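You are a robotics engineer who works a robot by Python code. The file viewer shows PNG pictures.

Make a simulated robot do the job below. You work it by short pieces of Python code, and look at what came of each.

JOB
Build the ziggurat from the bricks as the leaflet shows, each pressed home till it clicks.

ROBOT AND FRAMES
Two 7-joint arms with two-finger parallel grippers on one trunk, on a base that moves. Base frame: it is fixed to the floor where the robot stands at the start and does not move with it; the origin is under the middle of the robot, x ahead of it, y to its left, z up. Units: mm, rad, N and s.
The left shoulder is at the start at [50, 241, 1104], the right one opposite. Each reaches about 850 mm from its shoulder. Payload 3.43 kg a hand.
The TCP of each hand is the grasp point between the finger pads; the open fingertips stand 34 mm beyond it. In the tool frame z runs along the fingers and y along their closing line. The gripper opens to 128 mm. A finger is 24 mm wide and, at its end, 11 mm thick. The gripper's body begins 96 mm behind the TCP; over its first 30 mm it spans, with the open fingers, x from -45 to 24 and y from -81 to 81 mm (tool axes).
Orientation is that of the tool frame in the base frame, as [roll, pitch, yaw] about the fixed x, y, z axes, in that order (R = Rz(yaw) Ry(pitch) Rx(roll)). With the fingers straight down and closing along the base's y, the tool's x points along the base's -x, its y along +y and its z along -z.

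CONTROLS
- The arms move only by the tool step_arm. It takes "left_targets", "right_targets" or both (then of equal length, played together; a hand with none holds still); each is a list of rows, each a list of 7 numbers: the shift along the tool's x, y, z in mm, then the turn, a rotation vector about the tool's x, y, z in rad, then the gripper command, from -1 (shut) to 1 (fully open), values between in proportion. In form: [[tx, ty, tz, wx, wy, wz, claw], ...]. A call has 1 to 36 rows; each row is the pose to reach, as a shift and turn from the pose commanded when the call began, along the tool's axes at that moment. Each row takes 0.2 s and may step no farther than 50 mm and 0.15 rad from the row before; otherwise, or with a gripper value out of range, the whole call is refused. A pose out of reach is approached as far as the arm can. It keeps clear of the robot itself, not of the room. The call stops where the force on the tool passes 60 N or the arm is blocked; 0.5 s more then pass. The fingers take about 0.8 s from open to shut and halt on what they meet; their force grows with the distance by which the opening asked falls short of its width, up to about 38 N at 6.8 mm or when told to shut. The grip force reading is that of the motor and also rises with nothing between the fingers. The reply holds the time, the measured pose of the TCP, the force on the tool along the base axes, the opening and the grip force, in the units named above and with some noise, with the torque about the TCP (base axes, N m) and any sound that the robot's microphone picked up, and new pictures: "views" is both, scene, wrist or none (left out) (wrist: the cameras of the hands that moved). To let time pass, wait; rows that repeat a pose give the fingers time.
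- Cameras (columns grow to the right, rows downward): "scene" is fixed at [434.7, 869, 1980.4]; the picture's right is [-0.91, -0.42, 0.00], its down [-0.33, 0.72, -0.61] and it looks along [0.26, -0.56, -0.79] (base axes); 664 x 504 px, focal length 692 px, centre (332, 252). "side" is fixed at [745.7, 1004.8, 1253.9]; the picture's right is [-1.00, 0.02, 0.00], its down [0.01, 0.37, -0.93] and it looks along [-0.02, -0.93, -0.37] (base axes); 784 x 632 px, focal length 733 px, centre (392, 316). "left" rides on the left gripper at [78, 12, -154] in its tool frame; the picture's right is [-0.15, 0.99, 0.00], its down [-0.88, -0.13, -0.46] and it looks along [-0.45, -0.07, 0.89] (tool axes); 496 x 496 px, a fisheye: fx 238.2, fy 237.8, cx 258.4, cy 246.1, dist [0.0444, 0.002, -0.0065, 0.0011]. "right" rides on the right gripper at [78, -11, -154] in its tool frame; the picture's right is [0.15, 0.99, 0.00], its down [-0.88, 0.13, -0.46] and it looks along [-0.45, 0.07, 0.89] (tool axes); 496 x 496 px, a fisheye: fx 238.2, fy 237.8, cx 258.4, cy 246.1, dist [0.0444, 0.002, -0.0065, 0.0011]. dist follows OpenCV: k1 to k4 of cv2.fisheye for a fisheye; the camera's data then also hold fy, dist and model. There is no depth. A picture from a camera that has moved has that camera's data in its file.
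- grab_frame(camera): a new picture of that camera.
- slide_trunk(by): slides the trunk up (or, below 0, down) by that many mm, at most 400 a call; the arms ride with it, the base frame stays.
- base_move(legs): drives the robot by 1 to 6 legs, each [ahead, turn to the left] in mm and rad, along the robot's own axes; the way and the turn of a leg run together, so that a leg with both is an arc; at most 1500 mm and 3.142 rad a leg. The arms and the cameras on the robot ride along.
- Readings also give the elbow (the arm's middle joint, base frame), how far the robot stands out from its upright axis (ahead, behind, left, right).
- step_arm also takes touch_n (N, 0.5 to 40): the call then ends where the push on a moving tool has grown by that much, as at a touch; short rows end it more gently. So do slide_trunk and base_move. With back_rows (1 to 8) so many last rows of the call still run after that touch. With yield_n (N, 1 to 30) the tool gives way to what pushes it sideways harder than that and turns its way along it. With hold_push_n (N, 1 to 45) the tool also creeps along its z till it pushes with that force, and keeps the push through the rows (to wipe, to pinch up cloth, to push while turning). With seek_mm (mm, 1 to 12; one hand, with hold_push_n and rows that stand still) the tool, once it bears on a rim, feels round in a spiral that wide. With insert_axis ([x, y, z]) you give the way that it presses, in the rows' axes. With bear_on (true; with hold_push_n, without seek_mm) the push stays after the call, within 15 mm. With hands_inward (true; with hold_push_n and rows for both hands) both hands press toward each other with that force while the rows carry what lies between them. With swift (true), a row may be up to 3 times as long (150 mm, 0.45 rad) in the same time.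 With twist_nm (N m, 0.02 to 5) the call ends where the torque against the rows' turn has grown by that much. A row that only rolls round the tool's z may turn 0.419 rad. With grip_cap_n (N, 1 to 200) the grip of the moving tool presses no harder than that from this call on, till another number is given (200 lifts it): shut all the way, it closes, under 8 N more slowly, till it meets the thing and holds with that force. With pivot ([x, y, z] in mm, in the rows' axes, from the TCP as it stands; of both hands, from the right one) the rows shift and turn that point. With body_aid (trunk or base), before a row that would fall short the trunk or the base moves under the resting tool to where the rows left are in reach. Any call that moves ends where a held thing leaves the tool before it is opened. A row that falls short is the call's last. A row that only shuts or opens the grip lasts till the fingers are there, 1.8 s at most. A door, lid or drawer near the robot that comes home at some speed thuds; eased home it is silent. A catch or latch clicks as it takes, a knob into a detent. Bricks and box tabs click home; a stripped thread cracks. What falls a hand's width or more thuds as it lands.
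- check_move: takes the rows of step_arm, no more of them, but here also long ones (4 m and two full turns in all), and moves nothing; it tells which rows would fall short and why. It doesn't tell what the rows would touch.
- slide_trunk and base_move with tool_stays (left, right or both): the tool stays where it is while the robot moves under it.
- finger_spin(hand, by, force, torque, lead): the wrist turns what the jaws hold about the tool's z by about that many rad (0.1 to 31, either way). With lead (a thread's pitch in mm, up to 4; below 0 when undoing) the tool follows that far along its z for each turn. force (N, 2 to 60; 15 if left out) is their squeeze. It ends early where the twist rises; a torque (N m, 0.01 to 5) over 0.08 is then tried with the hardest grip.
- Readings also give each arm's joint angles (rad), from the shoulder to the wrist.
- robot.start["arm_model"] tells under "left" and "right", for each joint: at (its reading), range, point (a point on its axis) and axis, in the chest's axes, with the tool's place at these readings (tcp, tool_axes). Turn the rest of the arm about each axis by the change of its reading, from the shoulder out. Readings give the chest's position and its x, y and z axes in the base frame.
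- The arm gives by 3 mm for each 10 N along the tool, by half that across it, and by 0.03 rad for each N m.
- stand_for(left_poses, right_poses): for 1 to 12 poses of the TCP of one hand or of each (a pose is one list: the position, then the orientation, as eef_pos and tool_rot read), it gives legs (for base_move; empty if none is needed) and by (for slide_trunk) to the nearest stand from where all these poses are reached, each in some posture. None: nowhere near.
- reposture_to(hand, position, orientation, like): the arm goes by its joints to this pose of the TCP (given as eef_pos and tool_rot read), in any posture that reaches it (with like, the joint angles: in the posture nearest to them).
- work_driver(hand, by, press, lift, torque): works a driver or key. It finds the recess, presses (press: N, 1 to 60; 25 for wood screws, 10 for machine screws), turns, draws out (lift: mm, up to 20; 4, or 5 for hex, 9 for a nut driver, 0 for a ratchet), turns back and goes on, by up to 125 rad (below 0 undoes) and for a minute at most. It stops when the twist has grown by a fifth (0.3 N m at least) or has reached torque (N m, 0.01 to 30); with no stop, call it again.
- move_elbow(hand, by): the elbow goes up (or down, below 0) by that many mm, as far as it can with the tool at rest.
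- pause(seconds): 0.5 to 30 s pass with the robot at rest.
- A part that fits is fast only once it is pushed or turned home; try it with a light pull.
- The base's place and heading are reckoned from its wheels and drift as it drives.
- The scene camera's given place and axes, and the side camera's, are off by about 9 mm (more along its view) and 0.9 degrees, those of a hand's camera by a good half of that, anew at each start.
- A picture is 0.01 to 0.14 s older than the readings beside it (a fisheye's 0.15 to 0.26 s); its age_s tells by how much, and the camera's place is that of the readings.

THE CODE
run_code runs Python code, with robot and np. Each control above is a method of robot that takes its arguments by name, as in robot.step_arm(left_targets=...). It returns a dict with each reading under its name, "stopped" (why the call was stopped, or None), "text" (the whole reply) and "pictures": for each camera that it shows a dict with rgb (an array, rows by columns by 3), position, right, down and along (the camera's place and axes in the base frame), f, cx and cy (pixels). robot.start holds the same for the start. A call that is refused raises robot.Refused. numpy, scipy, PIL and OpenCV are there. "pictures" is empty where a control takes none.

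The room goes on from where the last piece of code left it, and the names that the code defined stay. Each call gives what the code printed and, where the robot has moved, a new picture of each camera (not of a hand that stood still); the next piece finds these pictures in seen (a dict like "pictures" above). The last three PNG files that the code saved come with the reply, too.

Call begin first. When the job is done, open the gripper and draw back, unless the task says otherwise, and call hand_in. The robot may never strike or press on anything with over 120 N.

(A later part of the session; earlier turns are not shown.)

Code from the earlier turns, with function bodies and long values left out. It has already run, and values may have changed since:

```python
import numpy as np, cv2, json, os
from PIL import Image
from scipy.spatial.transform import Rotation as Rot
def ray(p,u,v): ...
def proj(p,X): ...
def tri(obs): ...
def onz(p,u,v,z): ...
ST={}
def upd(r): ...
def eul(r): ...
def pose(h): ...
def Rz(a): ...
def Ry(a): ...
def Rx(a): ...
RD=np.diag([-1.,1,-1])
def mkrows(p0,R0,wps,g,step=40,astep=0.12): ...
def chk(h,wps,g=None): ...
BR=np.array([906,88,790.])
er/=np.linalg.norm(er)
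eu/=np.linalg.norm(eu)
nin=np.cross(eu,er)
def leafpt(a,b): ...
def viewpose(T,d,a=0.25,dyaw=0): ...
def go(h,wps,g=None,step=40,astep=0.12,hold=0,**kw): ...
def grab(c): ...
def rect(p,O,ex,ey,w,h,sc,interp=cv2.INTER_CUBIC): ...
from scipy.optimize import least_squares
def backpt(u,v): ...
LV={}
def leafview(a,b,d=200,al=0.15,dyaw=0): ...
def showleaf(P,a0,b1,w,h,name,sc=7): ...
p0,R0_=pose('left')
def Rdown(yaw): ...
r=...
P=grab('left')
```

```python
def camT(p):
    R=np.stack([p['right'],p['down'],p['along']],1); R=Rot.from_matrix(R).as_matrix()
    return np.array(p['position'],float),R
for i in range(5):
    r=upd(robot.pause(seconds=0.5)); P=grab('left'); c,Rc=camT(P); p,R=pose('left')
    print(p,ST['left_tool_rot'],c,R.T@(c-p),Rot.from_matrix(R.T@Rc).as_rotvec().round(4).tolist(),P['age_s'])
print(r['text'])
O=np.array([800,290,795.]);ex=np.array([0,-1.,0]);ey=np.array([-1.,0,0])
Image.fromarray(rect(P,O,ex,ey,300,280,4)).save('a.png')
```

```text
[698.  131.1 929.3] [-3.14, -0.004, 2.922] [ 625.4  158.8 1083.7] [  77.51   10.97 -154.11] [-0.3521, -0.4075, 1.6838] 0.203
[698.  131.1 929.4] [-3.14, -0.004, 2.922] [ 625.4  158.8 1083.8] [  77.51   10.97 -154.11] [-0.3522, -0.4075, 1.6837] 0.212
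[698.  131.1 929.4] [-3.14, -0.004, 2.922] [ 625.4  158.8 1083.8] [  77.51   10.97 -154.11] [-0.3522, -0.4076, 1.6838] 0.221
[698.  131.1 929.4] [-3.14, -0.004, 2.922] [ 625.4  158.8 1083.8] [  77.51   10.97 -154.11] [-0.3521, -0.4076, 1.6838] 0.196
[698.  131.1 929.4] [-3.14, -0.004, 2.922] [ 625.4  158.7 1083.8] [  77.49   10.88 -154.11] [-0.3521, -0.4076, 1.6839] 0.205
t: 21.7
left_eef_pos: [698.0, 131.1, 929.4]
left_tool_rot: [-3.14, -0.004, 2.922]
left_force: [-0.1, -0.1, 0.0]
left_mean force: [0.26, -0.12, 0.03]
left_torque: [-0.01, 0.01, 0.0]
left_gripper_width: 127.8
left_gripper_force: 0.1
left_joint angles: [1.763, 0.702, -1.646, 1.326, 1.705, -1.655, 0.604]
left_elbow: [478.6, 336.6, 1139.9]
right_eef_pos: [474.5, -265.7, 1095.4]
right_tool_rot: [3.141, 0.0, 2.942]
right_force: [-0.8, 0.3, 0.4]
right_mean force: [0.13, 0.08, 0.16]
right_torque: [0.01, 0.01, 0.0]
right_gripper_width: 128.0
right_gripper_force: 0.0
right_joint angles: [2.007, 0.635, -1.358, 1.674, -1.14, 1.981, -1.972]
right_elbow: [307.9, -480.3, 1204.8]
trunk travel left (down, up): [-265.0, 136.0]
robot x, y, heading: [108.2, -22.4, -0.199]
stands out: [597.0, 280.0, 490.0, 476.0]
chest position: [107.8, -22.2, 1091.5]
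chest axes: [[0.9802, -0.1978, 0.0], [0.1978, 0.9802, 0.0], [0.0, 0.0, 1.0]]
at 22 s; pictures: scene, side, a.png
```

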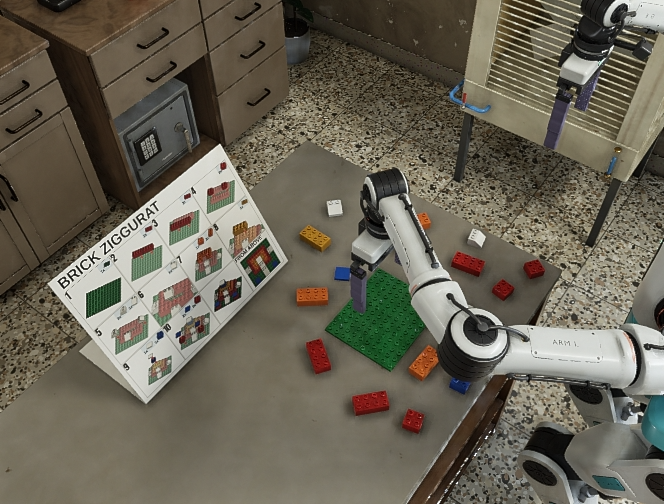

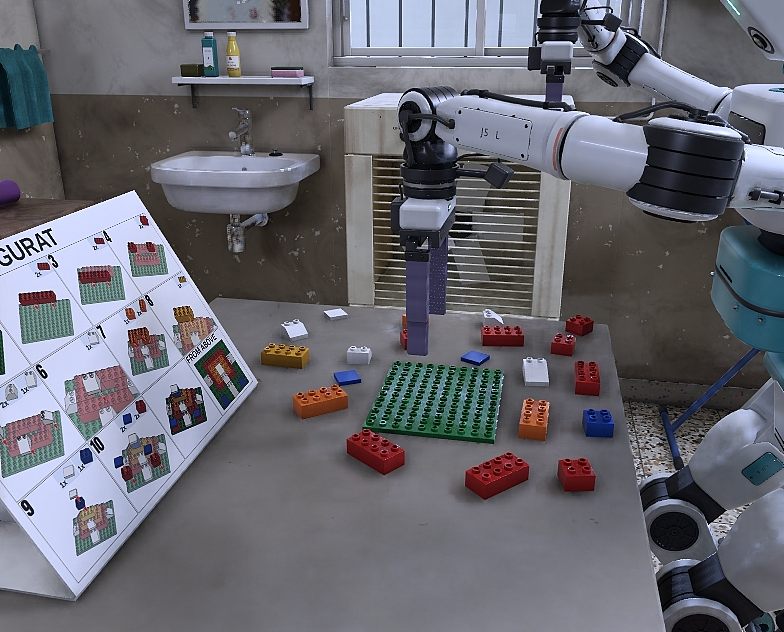

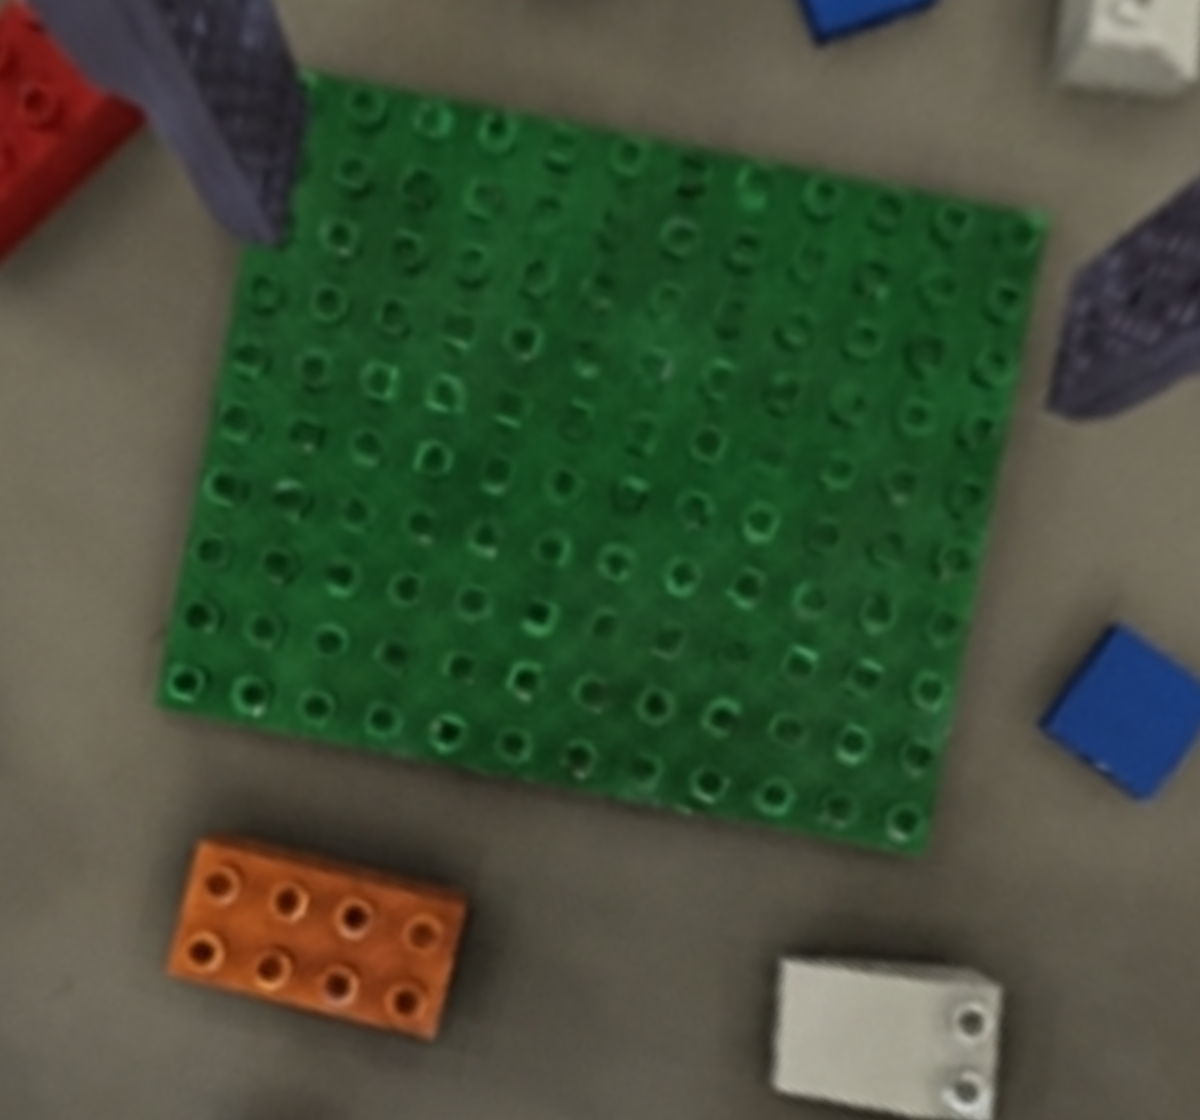

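```python
import pickle
def snap(h='left',wait=0.5):
    if wait: upd(robot.pause(seconds=wait))
    P=dict(grab(h)); P['tp'],P['tR']=pose(h); P['w']=ST[h+'_gripper_width']; P['q']=list(ST[h+'_joint angles']); P['hand']=h
    return P
PC=np.array([668,133,0.]);PYAW=-0.2
CAL=[]
for dy,z,off,tilt in [(0,900,50,0),(0,860,40,0),(-0.8,900,60,0),(-1.57,880,60,0),(-1.57,940,70,0),(-2.3,900,60,0),(-3.1,890,60,0),(-1.57,900,30,0.3),(0,900,10,0.35),(0,930,90,-0.2),(0.8,900,60,0),(1.57,880,60,0),(1.57,940,60,0),(0,960,40,0)]:
    R=Rz(PYAW+dy)@Ry(-tilt)@RD
    p=PC-off*Rdown(PYAW+dy)[:,0]+np.array([0,0,z])
    r=go('left',[(p,R)],hold=1)
    P=snap(); CAL.append(P); c,Rc=camT(P)
    print(dy,P['tp']-p,Rot.from_matrix(R.T@P['tR']).as_rotvec().round(4).tolist(),P['tR'].T@(c-P['tp']),Rot.from_matrix(P['tR'].T@Rc).as_rotvec().round(4).tolist())
pickle.dump(CAL,open('cal.pkl','wb'))
ims=[P['rgb'][:340] for P in CAL]+[np.zeros((340,496,3),np.uint8)]*2
Image.fromarray(np.vstack([np.hstack(ims[i*4:i*4+4]) for i in range(4)])).save('a.png')
```

```text
0 [-0.1  -0.37 -0.6 ] [-0.0036, -0.005, 0.0026] [  77.51   10.4  -154.35] [-0.3494, -0.4042, 1.6821]
0 [-0.2  -0.55  0.8 ] [0.0006, 0.002, 0.0016] [  77.49   11.49 -155.15] [-0.3477, -0.4069, 1.6829]
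-0.8 [ 0.68 -0.01  1.2 ] [0.0006, -0.002, -0.0034] [  76.48   10.28 -152.46] [-0.347, -0.4072, 1.6829]
-1.57 [-0.83  0.81 -1.2 ] [0.0016, -0.006, 0.0016] [  76.68   11.   -153.68] [-0.3481, -0.4051, 1.6823]
-1.57 [ 0.45 -0.08 -1.4 ] [-0.0006, 0.005, 0.0036] [  77.03   11.98 -155.01] [-0.3492, -0.4054, 1.6826]
-2.3 [-0.23 -2.59  1.1 ] [-0.0006, 0.002, -0.0024] [  77.82   10.27 -154.84] [-0.3499, -0.4048, 1.6809]
-3.1 [-1.15  2.04 -0.4 ] [-0.0056, 0.001, 0.0016] [  77.88   11.71 -153.46] [-0.3493, -0.4052, 1.6808]
-1.57 [0.74 0.41 1.5 ] [0.0008, 0.0, 0.0006] [  77.11   10.94 -152.92] [-0.3519, -0.402, 1.6823]
0 [-0.6  -2.11 -0.6 ] [-0.0047, 0.002, 0.0024] [  77.39   12.7  -153.85] [-0.3502, -0.4047, 1.6819]
0 [1.29 2.48 0.4 ] [0.0017, -0.001, -0.0004] [  77.65   11.52 -153.7 ] [-0.3511, -0.4081, 1.6824]
0.8 [-0.42 -0.28 -0.1 ] [0.0006, 0.003, -0.0036] [  79.4    10.85 -153.97] [-0.3507, -0.4078, 1.6829]
1.57 [-0.37  0.21  0.2 ] [0.0036, -0.001, 0.0024] [  78.58   10.89 -154.02] [-0.3505, -0.4054, 1.6814]
1.57 [-0.87 -1.59 -1.5 ] [-0.0076, -0.002, 0.0024] [  77.9    10.59 -155.18] [-0.3507, -0.4083, 1.6823]
0 [ 1.2  -0.25  2.  ] [-0.0006, -0.002, -0.0054] [  79.11   11.55 -152.05] [-0.3493, -0.4073, 1.6816]
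at 55 s; pictures: scene, left, side, a.png
```

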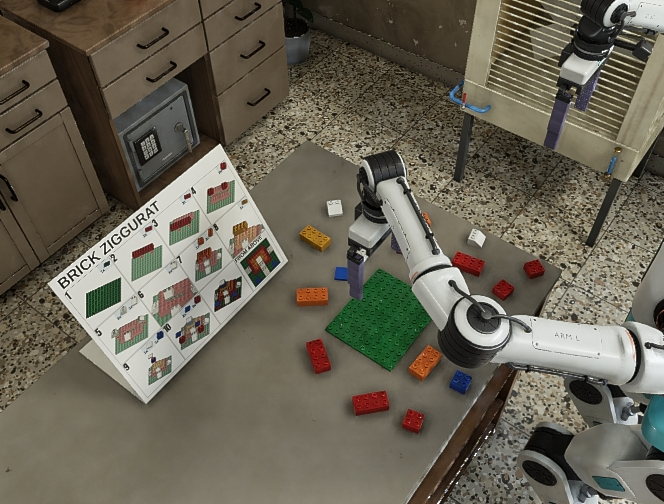

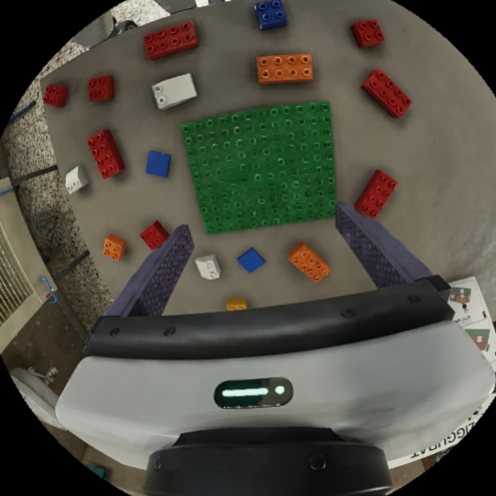

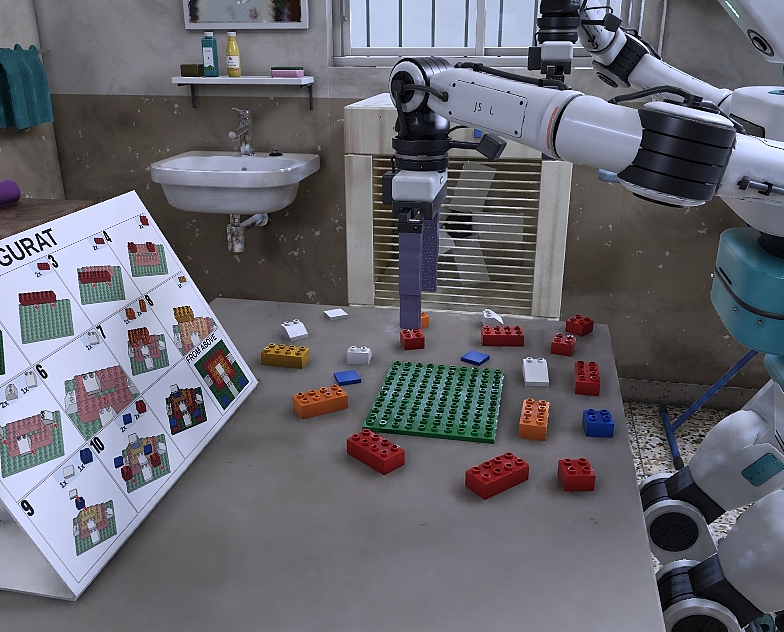

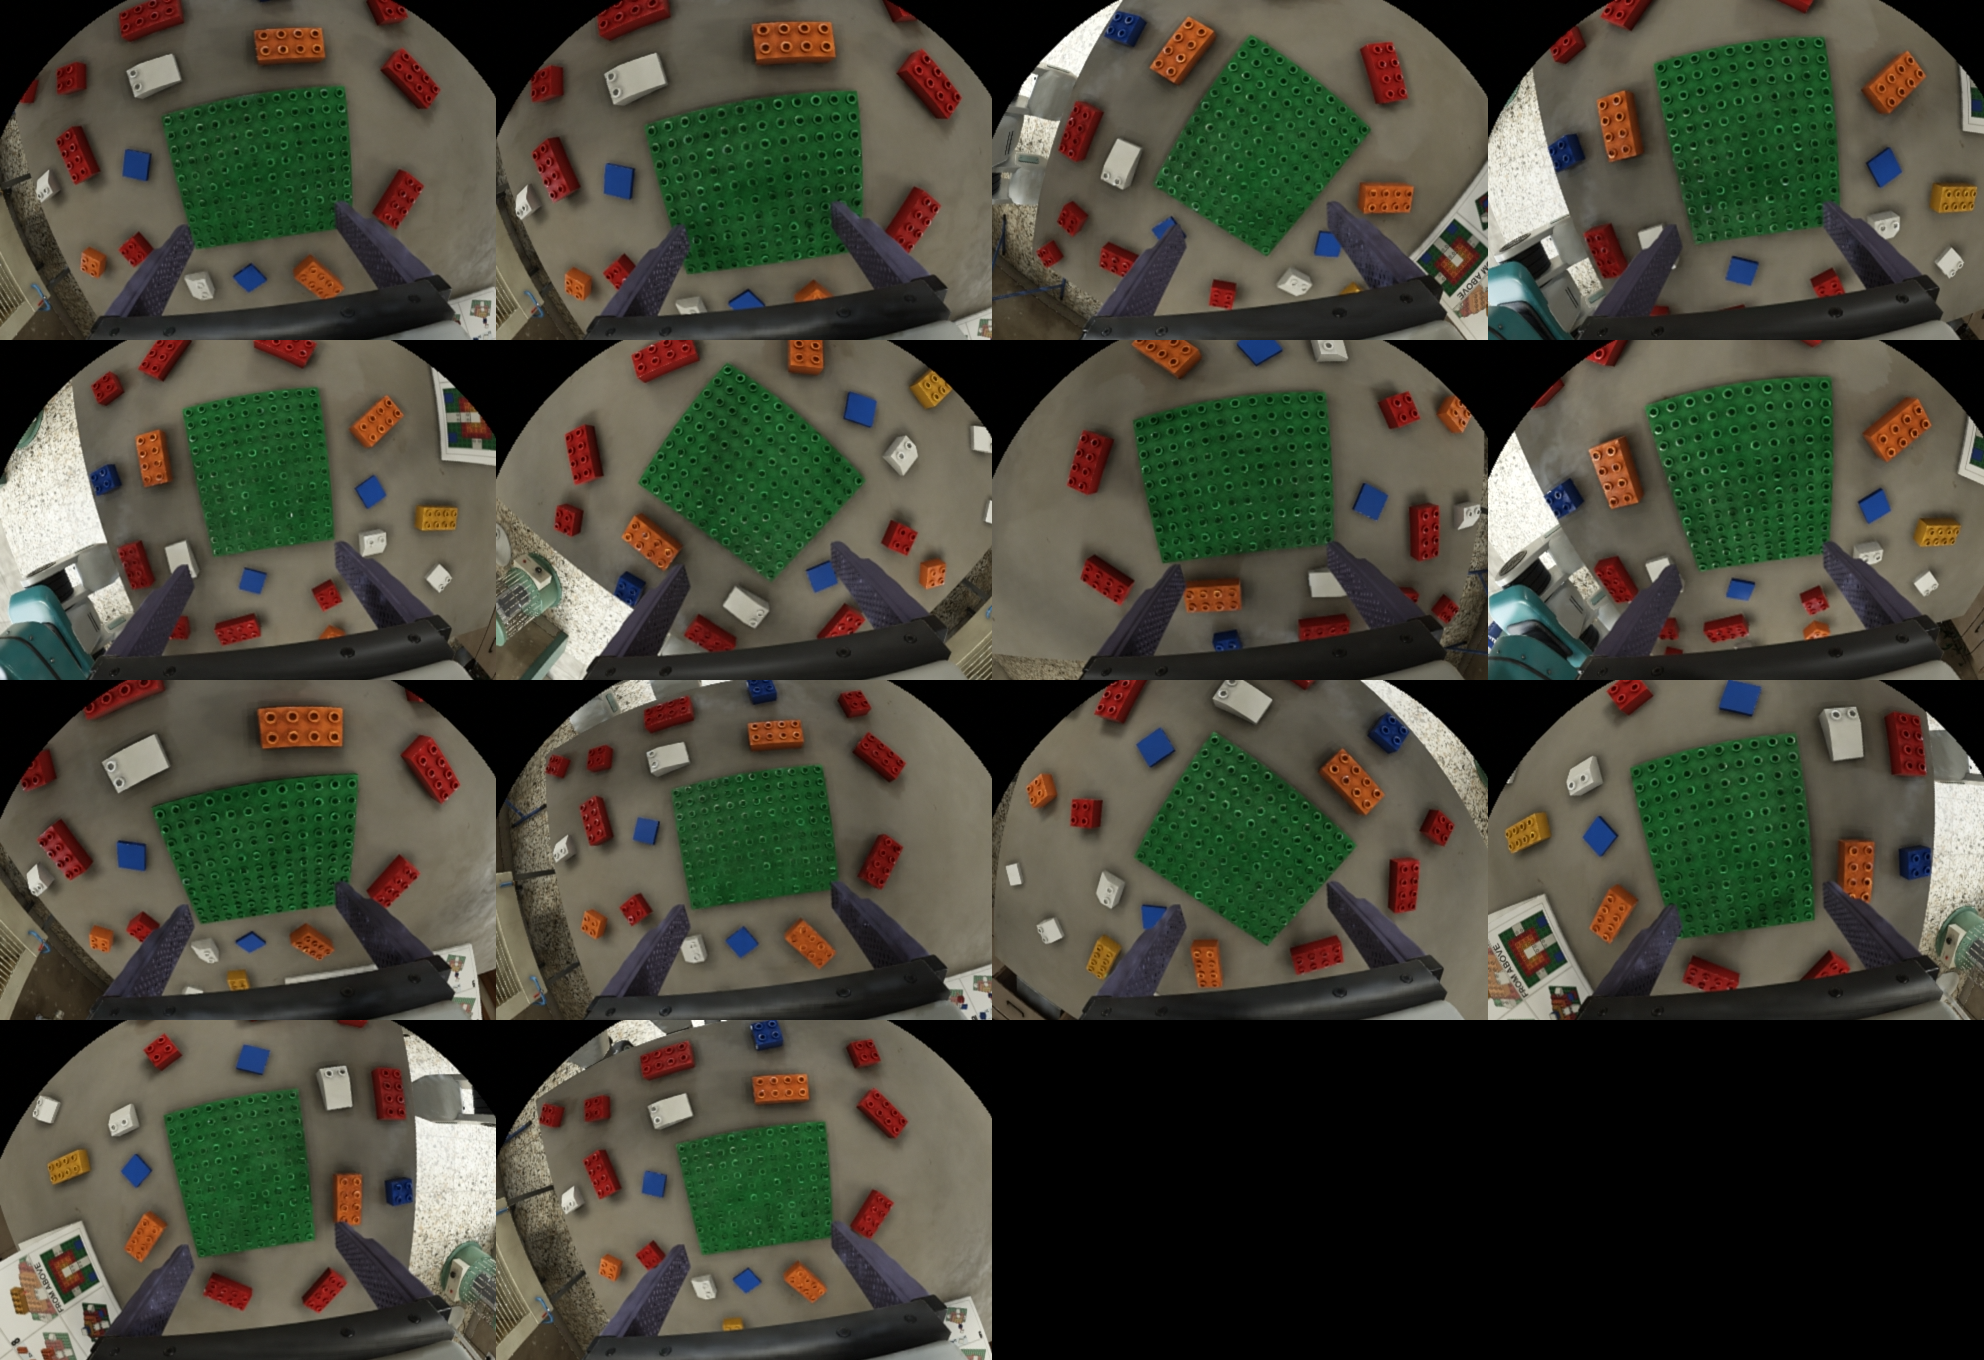

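```python
from scipy.ndimage import map_coordinates
def T4(R,p):
    T=np.eye(4);T[:3,:3]=R;T[:3,3]=p;return T
def X6(x): return T4(Rot.from_rotvec(x[3:6]).as_matrix(),x[:3])
def inv(T): return T4(T[:3,:3].T,-T[:3,:3].T@T[:3,3])
def ap(T,X): return np.asarray(X)@T[:3,:3].T+T[:3,3]
KD=np.array([0.0444,0.002,-0.0065,0.0011]);INTR=dict(f=238.2,fy=237.8,cx=258.4,cy=246.1)
def pcam(Xc,I=None):
    I=I or INTR
    x,y,z=Xc[...,0],Xc[...,1],Xc[...,2];r=np.hypot(x,y);th=np.arctan2(r,z);t2=th*th
    s=th*(1+KD[0]*t2+KD[1]*t2**2+KD[2]*t2**3+KD[3]*t2**4)/np.maximum(r,1e-9)
    return np.stack([I['cx']+I['f']*x*s,I['cy']+I['fy']*y*s],-1)
def Tgiven(P):
    c,R=camT(P);return T4(R,c)
def samp(im,uv): return map_coordinates(im,[uv[...,1],uv[...,0]],order=1,mode='nearest')
def edgefind(ch,uv,n,rng,minc):
    # ch high inside, n points outward; returns offset of the half-level crossing
    s=np.arange(-rng-3,rng+3.01,0.25)
    pr=samp(ch,uv[:,None,:]+s[None,:,None]*n[:,None,:])
    out=np.full(len(uv),np.nan)
    for i in range(len(uv)):
        q=pr[i]; d=q[:-8]-q[8:]; j=int(np.argmax(d[8:-8]))+8+4
        hi=q[max(j-12,0):j-7].mean(); lo=q[j+8:j+13].mean()
        if hi-lo<minc: continue
        m=(hi+lo)/2; seg=q[j-6:j+7]-m
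        k=np.where((seg[:-1]>=0)&(seg[1:]<0))[0]
        if len(k)!=1: continue
        k=k[0]; out[i]=s[j-6+k]+0.25*seg[k]/(seg[k]-seg[k+1])
    return out
def greench(P):
    a=P['rgb'].astype(float);return a[...,1]-(a[...,0]+a[...,2])/2
# robot mask for open fingers
allim=np.stack([P['rgb'] for P in CAL]).astype(float)
sd=allim.std(0).mean(-1)
MOPEN=np.zeros((496,496),np.uint8)
cv2.fillPoly(MOPEN,[np.array([(189,222),(180,224),(158,246),(140,264),(103,312),(85,330),(60,400),(0,496),(496,496),(496,340),(450,275),(433,270),(400,236),(385,232),(342,199),(333,202),(333,232),(375,290),(165,314),(197,250)])],1)
MOPEN=cv2.dilate(MOPEN,np.ones((7,7),np.uint8))
def plate_pts(Tcp,W=191.8,H=159.8,t=6.4):
    # Tcp: plate in camera; plate frame origin at top centre
    c=inv(Tcp)[:3,3];pts=[];nr=[];tg=[]
    for ax,sg,L,M in[(0,1,W,H),(0,-1,W,H),(1,1,H,W),(1,-1,H,W)]:
        for a in np.arange(-M/2+4,M/2-3.9,2.):
            X=np.zeros(3);X[ax]=sg*L/2;X[1-ax]=a
            X[2]=-t if sg*c[ax]>L/2 else 0
            N=np.zeros(3);N[ax]=sg
            pts.append(X);nr.append(N)
    return np.array(pts),np.array(nr)
def normals(Tc,X,N):
    Tg=np.cross(N,[0,0,1.]);uv=pcam(ap(Tc,X));t=pcam(ap(Tc,X+Tg*0.5))-uv;t/=np.linalg.norm(t,axis=1)[:,None]
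    n=np.stack([t[:,1],-t[:,0]],1);o=pcam(ap(Tc,X+N*0.5))-uv;n*=np.sign((n*o).sum(1))[:,None]
    return uv,n
def meas_plate(P,Tcp,rng,mask=MOPEN):
    X,N=plate_pts(Tcp);uv,n=normals(Tcp,X,N)
    ok=(uv[:,0]>8)&(uv[:,0]<487)&(uv[:,1]>8)&(uv[:,1]<487);X,N,uv,n=X[ok],N[ok],uv[ok],n[ok]
    d=edgefind(greench(P),uv,n,rng,15);e=uv+n*np.nan_to_num(d)[:,None]
    ok=~np.isnan(d)&(mask[np.clip(e[:,1].round().astype(int),0,495),np.clip(e[:,0].round().astype(int),0,495)]==0)
    return X[ok],N[ok],e[ok],n[ok]
TP=T4(Rz(PYAW-np.pi/2),[668,133,792.])
PN=[]
for P in CAL:
    Tcp=inv(Tgiven(P))@TP
    for rng in (12,5,2,2):
        X,N,e,n=meas_plate(P,Tcp,rng)
        f=lambda x:((pcam(ap(Tcp@X6(x),X))-e)*n).sum(1)
        o=least_squares(f,np.zeros(6),loss='soft_l1',f_scale=0.3,x_scale=[1,1,1,.01,.01,.01]);Tcp=Tcp@X6(o.x)
    PN.append((Tcp,X,N,e,n));Tw=Tgiven(P)@Tcp
    print(len(X),round(np.sqrt(np.mean(o.fun**2)),3),Tw[:3,3],Rot.from_matrix(Tw[:3,:3]).as_euler('xyz').round(4).tolist())
```

```text
290 0.158 [682.31 140.12 800.25] [-0.0036, 0.0031, -1.7607]
277 0.187 [682.78 140.33 802.1 ] [-0.003, 0.0032, -1.7607]
336 0.172 [684.39 138.31 799.79] [0.0013, 0.0031, -1.76]
315 0.161 [684.57 137.25 801.04] [0.0047, 0.0017, -1.7595]
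335 0.126 [686.26 137.77 800.85] [0.0048, 0.0056, -1.7631]
336 0.15 [684.69 135.73 801.13] [0.0023, -0.0029, -1.7586]
319 0.166 [683.12 134.83 800.71] [0.0013, -0.0032, -1.7589]
322 0.194 [685.24 136.29 801.48] [0.002, 0.0009, -1.7605]
177 1.092 [663.98 140.74 807.65] [0.208, 0.1188, -1.6461]
322 0.161 [682.62 140.16 801.01] [0.0021, 0.0079, -1.7613]
328 0.168 [680.9  138.35 801.43] [-0.0005, 0.0046, -1.7608]
309 0.195 [681.08 137.94 801.91] [-0.0042, -0.0027, -1.7618]
336 0.156 [680.71 137.3  800.9 ] [-0.0053, 0.0026, -1.7613]
319 0.17 [681.25 139.81 800.02] [-0.0022, 0.0018, -1.76]
at 55 s; pictures: none, as the robot has not moved
```

```python
def fitplate6(P,Tcp,rngs=(6,3,2,2),mask=MOPEN):
    for rng in rngs:
        X,N,e,n=meas_plate(P,Tcp,rng,mask)
        f=lambda x:((pcam(ap(Tcp@X6(x),X))-e)*n).sum(1)
        o=least_squares(f,np.zeros(6),loss='soft_l1',f_scale=0.3,x_scale=[1,1,1,.01,.01,.01]);Tcp=Tcp@X6(o.x)
    return (Tcp,X,N,e,n),np.sqrt(np.mean(o.fun**2))
TP=T4(Rz(-1.7605),[683,139,801.])
PN[8],rms=fitplate6(CAL[8],inv(Tgiven(CAL[8]))@TP);print(rms)
def Ttool(P): return T4(P['tR'],P['tp'])
Ms=[inv(Ttool(P))@Tgiven(P) for P in CAL]
M0=T4(Rot.from_matrix([m[:3,:3] for m in Ms]).mean().as_matrix(),np.mean([m[:3,3] for m in Ms],0));print(M0)
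def solve(basis,free_scale=True,free_intr=False):
    def f(x):
        M=M0@X6(x[:6]);Tp=TP@X6(x[6:12]);res=[]
        I=dict(INTR)
        if free_intr: I=dict(f=INTR['f']*(1+x[14]),fy=INTR['fy']*(1+x[14]),cx=INTR['cx']+x[15],cy=INTR['cy']+x[16])
        for P,(Tcp,X,N,e,n) in zip(CAL,PN):
            Tt=Ttool(P) if basis=='tool' else Tgiven(P)@inv(M0)
            res.append(((pcam(ap(inv(Tt@M)@Tp,X*(1+x[12]*free_scale)),I)-e)*n).sum(1)+x[13])
        return np.concatenate(res)
    o=least_squares(f,np.zeros(17),loss='soft_l1',f_scale=0.5,x_scale=[1,1,1,.01,.01,.01]*2+[.01,.1,.01,1,1])
    M=M0@X6(o.x[:6]);Tp=TP@X6(o.x[6:12])
    print(basis,'rms',np.sqrt(np.mean(o.fun**2)),'mount',M[:3,3],o.x[3:6].round(4).tolist(),'plate',Tp[:3,3],Rot.from_matrix(Tp[:3,:3]).as_euler('xyz').round(4).tolist(),o.x[12:].round(4).tolist())
    return M,Tp
for b in('tool','cam'):
    solve(b,False);solve(b,True);solve(b,True,True)
```

```text
0.23325536877129155
[[  -0.15   -0.88   -0.45   77.72]
 [   0.99   -0.13   -0.07   11.16]
 [   0.     -0.46    0.89 -153.9 ]
 [   0.      0.      0.      1.  ]]
tool rms 0.5346452129474842 mount [  78.23    9.58 -157.91] [-0.0041, 0.0022, -0.0113] plate [682.88 138.11 805.9 ] [-0.0024, -0.0034, -1.7493] [0.0, -0.2201, 0.0, 0.0, 0.0]
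tool rms 0.5339274692725603 mount [  78.54    9.58 -160.79] [-0.0043, 0.0027, -0.0112] plate [683.   138.2  806.62] [0.0003, -0.0038, -1.7491] [0.0166, -0.8073, 0.0, 0.0, 0.0]
tool rms 0.5217919802840401 mount [  79.51    9.76 -158.19] [0.0193, -0.0005, -0.0078] plate [683.29 138.2  807.35] [0.0012, -0.0027, -1.7531] [0.0275, -0.5302, -0.0208, -0.3974, -8.5799]
cam rms 0.5317675641534814 mount [  78.07    9.47 -158.17] [-0.0036, 0.0007, -0.0072] plate [682.93 137.61 805.94] [-0.0016, -0.0015, -1.7542] [0.0, -0.1634, 0.0, 0.0, 0.0]
cam rms 0.5257571758822707 mount [  78.31    9.51 -160.97] [-0.0036, 0.0007, -0.0065] plate [683.03 137.7  806.72] [0.0009, -0.0022, -1.7546] [0.0167, -0.8108, 0.0, 0.0, 0.0]
cam rms 0.4941163179472043 mount [  80.37    9.34 -157.01] [0.0351, -0.0015, -0.0058] plate [683.52 137.89 808.03] [0.0021, -0.0017, -1.7551] [0.0359, -0.2085, -0.0358, -0.9277, -14.3992]
at 55 s; pictures: none, as the robot has not moved
```

```python
def Tavg(P,w=0.5):
    A=Ttool(P);B=Tgiven(P)@inv(M0);D=inv(A)@B
    return A@X6(np.r_[D[:3,3],Rot.from_matrix(D[:3,:3]).as_rotvec()]*w)
def solve2(w):
    def f(x):
        M=M0@X6(x[:6]);Tp=T4(Rz(-1.755+x[9]),np.array([683,138,806.])+x[6:9]);res=[]
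        for P,(Tcp,X,N,e,n) in zip(CAL,PN):
            res.append(((pcam(ap(inv(Tavg(P,w)@M)@Tp,X))-e)*n).sum(1)+x[10])
        return np.concatenate(res)
    o=least_squares(f,np.zeros(11),loss='soft_l1',f_scale=0.5,x_scale=[1,1,1,.01,.01,.01,1,1,1,.01,.1]);x=o.x
    M=M0@X6(x[:6]);Tp=T4(Rz(-1.755+x[9]),np.array([683,138,806.])+x[6:9])
    print(w,'rms',np.sqrt(np.mean(o.fun**2)),'mount',M[:3,3],o.x[3:6].round(4).tolist(),'plate',Tp[:3,3],-1.755+x[9],x[10])
    return M,Tp
for w in(0,1,.5): M,TP=solve2(w)
for P,pn in zip(CAL,PN):
    out=[]
    for w in (0,1,.5):
        Tw=Tavg(P,w)@M@pn[0];out.append(Tw[:3,3]-TP[:3,3])
    print(*out,Rot.from_matrix(Tw[:3,:3]).as_euler('xyz').round(4).tolist())
# fingers
im=np.median(allim,0).astype(np.uint8);Z=5
big=cv2.resize(im[170:340,120:420],None,fx=Z,fy=Z,interpolation=cv2.INTER_CUBIC)
big=np.clip(big.astype(float)*1.6,0,255).astype(np.uint8)
for MM,col in((M,(255,255,0)),):
  for sy in(-1,1):
    pts=np.array([[12,sy*64,-40],[12,sy*64,34],[-12,sy*64,34],[-12,sy*64,-40]]);pts=np.concatenate([np.linspace(pts[i],pts[i+1],20) for i in range(3)])
    uv=(pcam(ap(inv(MM),pts))-[120,170]+.5)*Z
    cv2.polylines(big,[uv.round().astype(np.int32)],False,col,1)
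Image.fromarray(big).save('a.png')
```

```text
0 rms 0.5368163909471975 mount [  78.22    9.59 -157.88] [-0.0041, 0.0017, -0.0102] plate [682.81 137.98 805.94] -1.7504323012512775 -0.2428396178007497
1 rms 0.531787126070306 mount [  78.08    9.47 -158.08] [-0.0036, 0.0006, -0.0068] plate [682.88 137.56 805.9 ] -1.7544558702340736 -0.17941730795415503
0.5 rms 0.42258472208608855 mount [  78.3     9.74 -157.65] [-0.0046, -0.0001, -0.0073] plate [682.83 137.68 805.78] -1.754198066228458 -0.26920299051012303
[-0.35  0.67 -2.01] [-0.54  0.19 -1.61] [-0.45  0.43 -1.81] [0.001, -0.0015, -1.7545]
[-0.2   0.75 -0.93] [-0.14  0.68  0.28] [-0.17  0.72 -0.32] [0.0014, -0.0001, -1.7537]
[ 0.52  0.66 -0.7 ] [-0.16 -0.96 -2.17] [ 0.18 -0.15 -1.44] [0.0023, -0.0023, -1.7529]
[-0.18  0.36 -0.72] [-0.55 -0.27 -0.96] [-0.37  0.04 -0.84] [0.0007, -0.0031, -1.753]
[ 0.01  0.7  -2.3 ] [ 0.76  0.02 -1.19] [ 0.39  0.36 -1.75] [0.0007, 0.0013, -1.7565]
[ 0.29 -1.01 -1.81] [ 0.01 -0.3  -0.88] [ 0.15 -0.65 -1.34] [-0.0037, -0.0032, -1.7529]
[-0.01  0.18 -0.82] [ 0.18 -0.4  -1.26] [ 0.09 -0.11 -1.04] [-0.0032, 0.0007, -1.7532]
[-0.22  0.65  0.24] [ 0.31 -0.18 -0.57] [ 0.05  0.23 -0.16] [-0.0055, -0.0034, -1.7565]
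[ 0.66 -0.96 -0.83] [ 1.28  0.76 -0.8 ] [ 0.97 -0.1  -0.82] [-0.0068, -0.0057, -1.7562]
[-0.03 -0.26 -0.8 ] [ 0.67 -0.18 -1.08] [ 0.32 -0.22 -0.94] [0.005, 0.0054, -1.7539]
[ 0.55  0.23 -0.53] [-0.23 -0.86 -0.4 ] [ 0.16 -0.32 -0.47] [0.0044, 0.0041, -1.7538]
[ 0.55  1.08 -0.01] [0.48 0.31 0.09] [0.52 0.7  0.04] [0.0002, 0.0012, -1.7558]
[-0.47 -0.39 -2.29] [ 0.44 -0.15 -0.94] [-0.02 -0.27 -1.62] [-0.0017, 0.0056, -1.7545]
[-0.19 -0.59  0.03] [-1.36 -0.33 -1.79] [-0.78 -0.46 -0.88] [0.0016, -0.0017, -1.7537]
at 55 s; pictures: a.png
```

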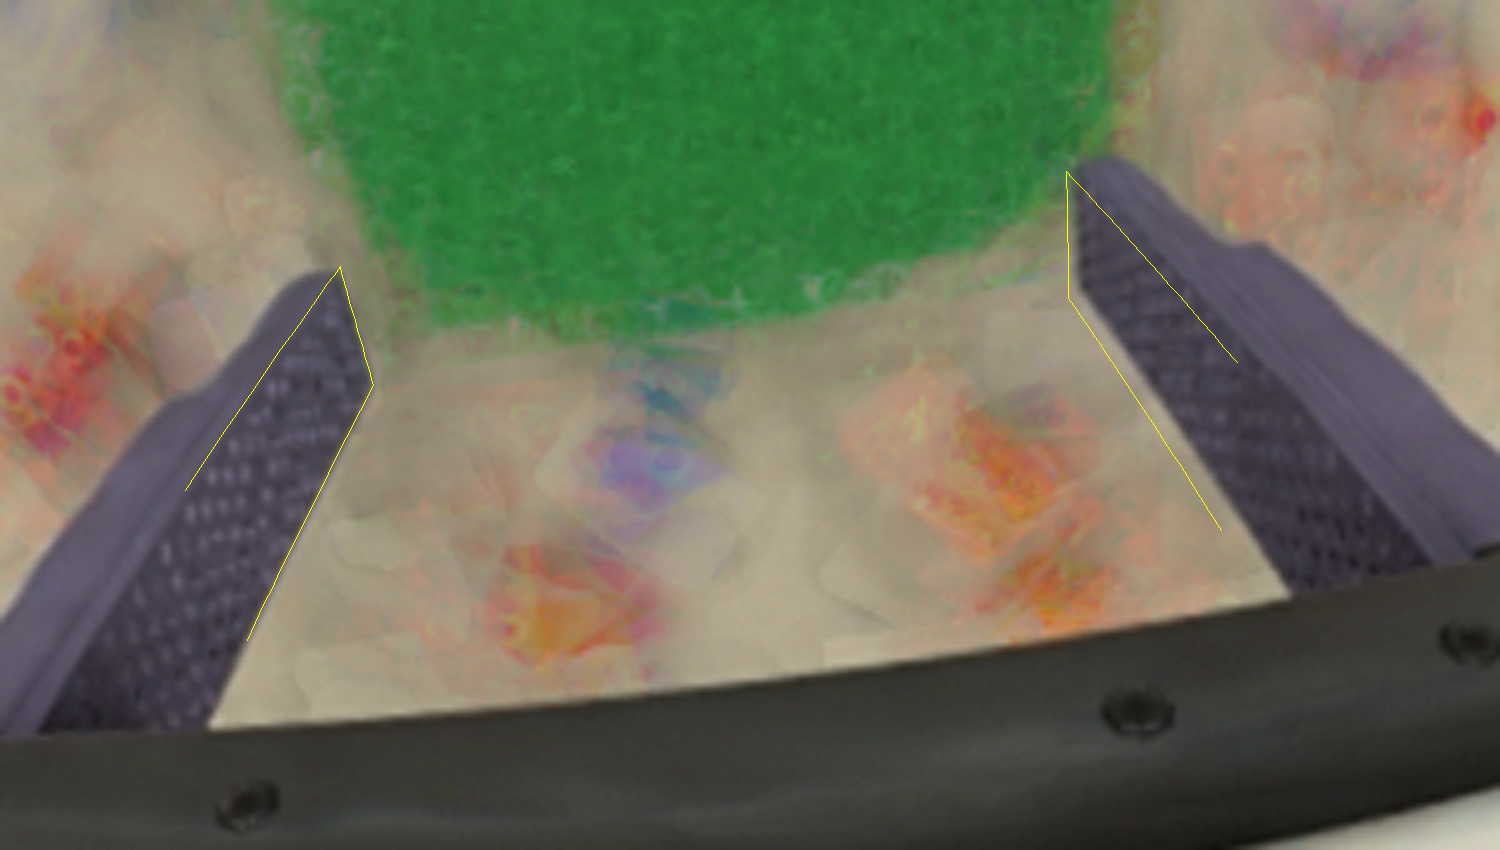

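```python
def Tcam(P): return Tavg(P)@M
def rectT(P,O,ex,ey,w,h,sc,Tc=None):
    a,b=np.meshgrid((np.arange(int(w*sc))+.5)/sc,(np.arange(int(h*sc))+.5)/sc)
    X=np.asarray(O)+a[...,None]*np.asarray(ex)+b[...,None]*np.asarray(ey)
    uv=pcam(ap(inv(Tcam(P) if Tc is None else Tc),X)).astype(np.float32)
    return cv2.remap(P['rgb'],uv[...,0],uv[...,1],cv2.INTER_CUBIC),uv
acc=0;ws=0
for P in CAL:
    im,uv=rectT(P,[940,400,818],[0,-1.,0],[-1.,0,0],620,540,2.2)
    m=cv2.remap(MOPEN,uv[...,0],uv[...,1],cv2.INTER_NEAREST,borderValue=1)==0
    m&=np.hypot(uv[...,0]-258,uv[...,1]-246)<262
    a,b=np.meshgrid(400-np.arange(im.shape[1])/2.2,940-np.arange(im.shape[0])/2.2);c=Tcam(P)[:3,3]
    d=np.sqrt((a-c[1])**2+(b-c[0])**2+(c[2]-818)**2);w=m*(250/d)**10+1e-12
    acc=acc+im*w[...,None];ws=ws+w
MAP=(acc/ws[...,None]).astype(np.uint8).copy()
for x in range(450,940,50):
    cv2.putText(MAP,str(x),(0,int((940-x)*2.2)),0,.5,(255,255,0));cv2.line(MAP,(0,int((940-x)*2.2)),(15,int((940-x)*2.2)),(255,255,0))
for y in range(-200,400,50):
    cv2.putText(MAP,str(y),(int((400-y)*2.2),25),0,.5,(255,255,0));cv2.line(MAP,(int((400-y)*2.2),0),(int((400-y)*2.2),12),(255,255,0))
Image.fromarray(MAP).save('a.png')
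Image.fromarray(np.hstack([cv2.resize(CAL[8]['rgb'][10:130,90:360],None,fx=5,fy=5,interpolation=cv2.INTER_CUBIC)])).save('b.png')
Image.fromarray(np.hstack([cv2.resize(CAL[11]['rgb'][10:200,10:440],None,fx=3.5,fy=3.5,interpolation=cv2.INTER_CUBIC)])).save('c.png')
```

```text
at 55 s; pictures: a.png, b.png, c.png
```

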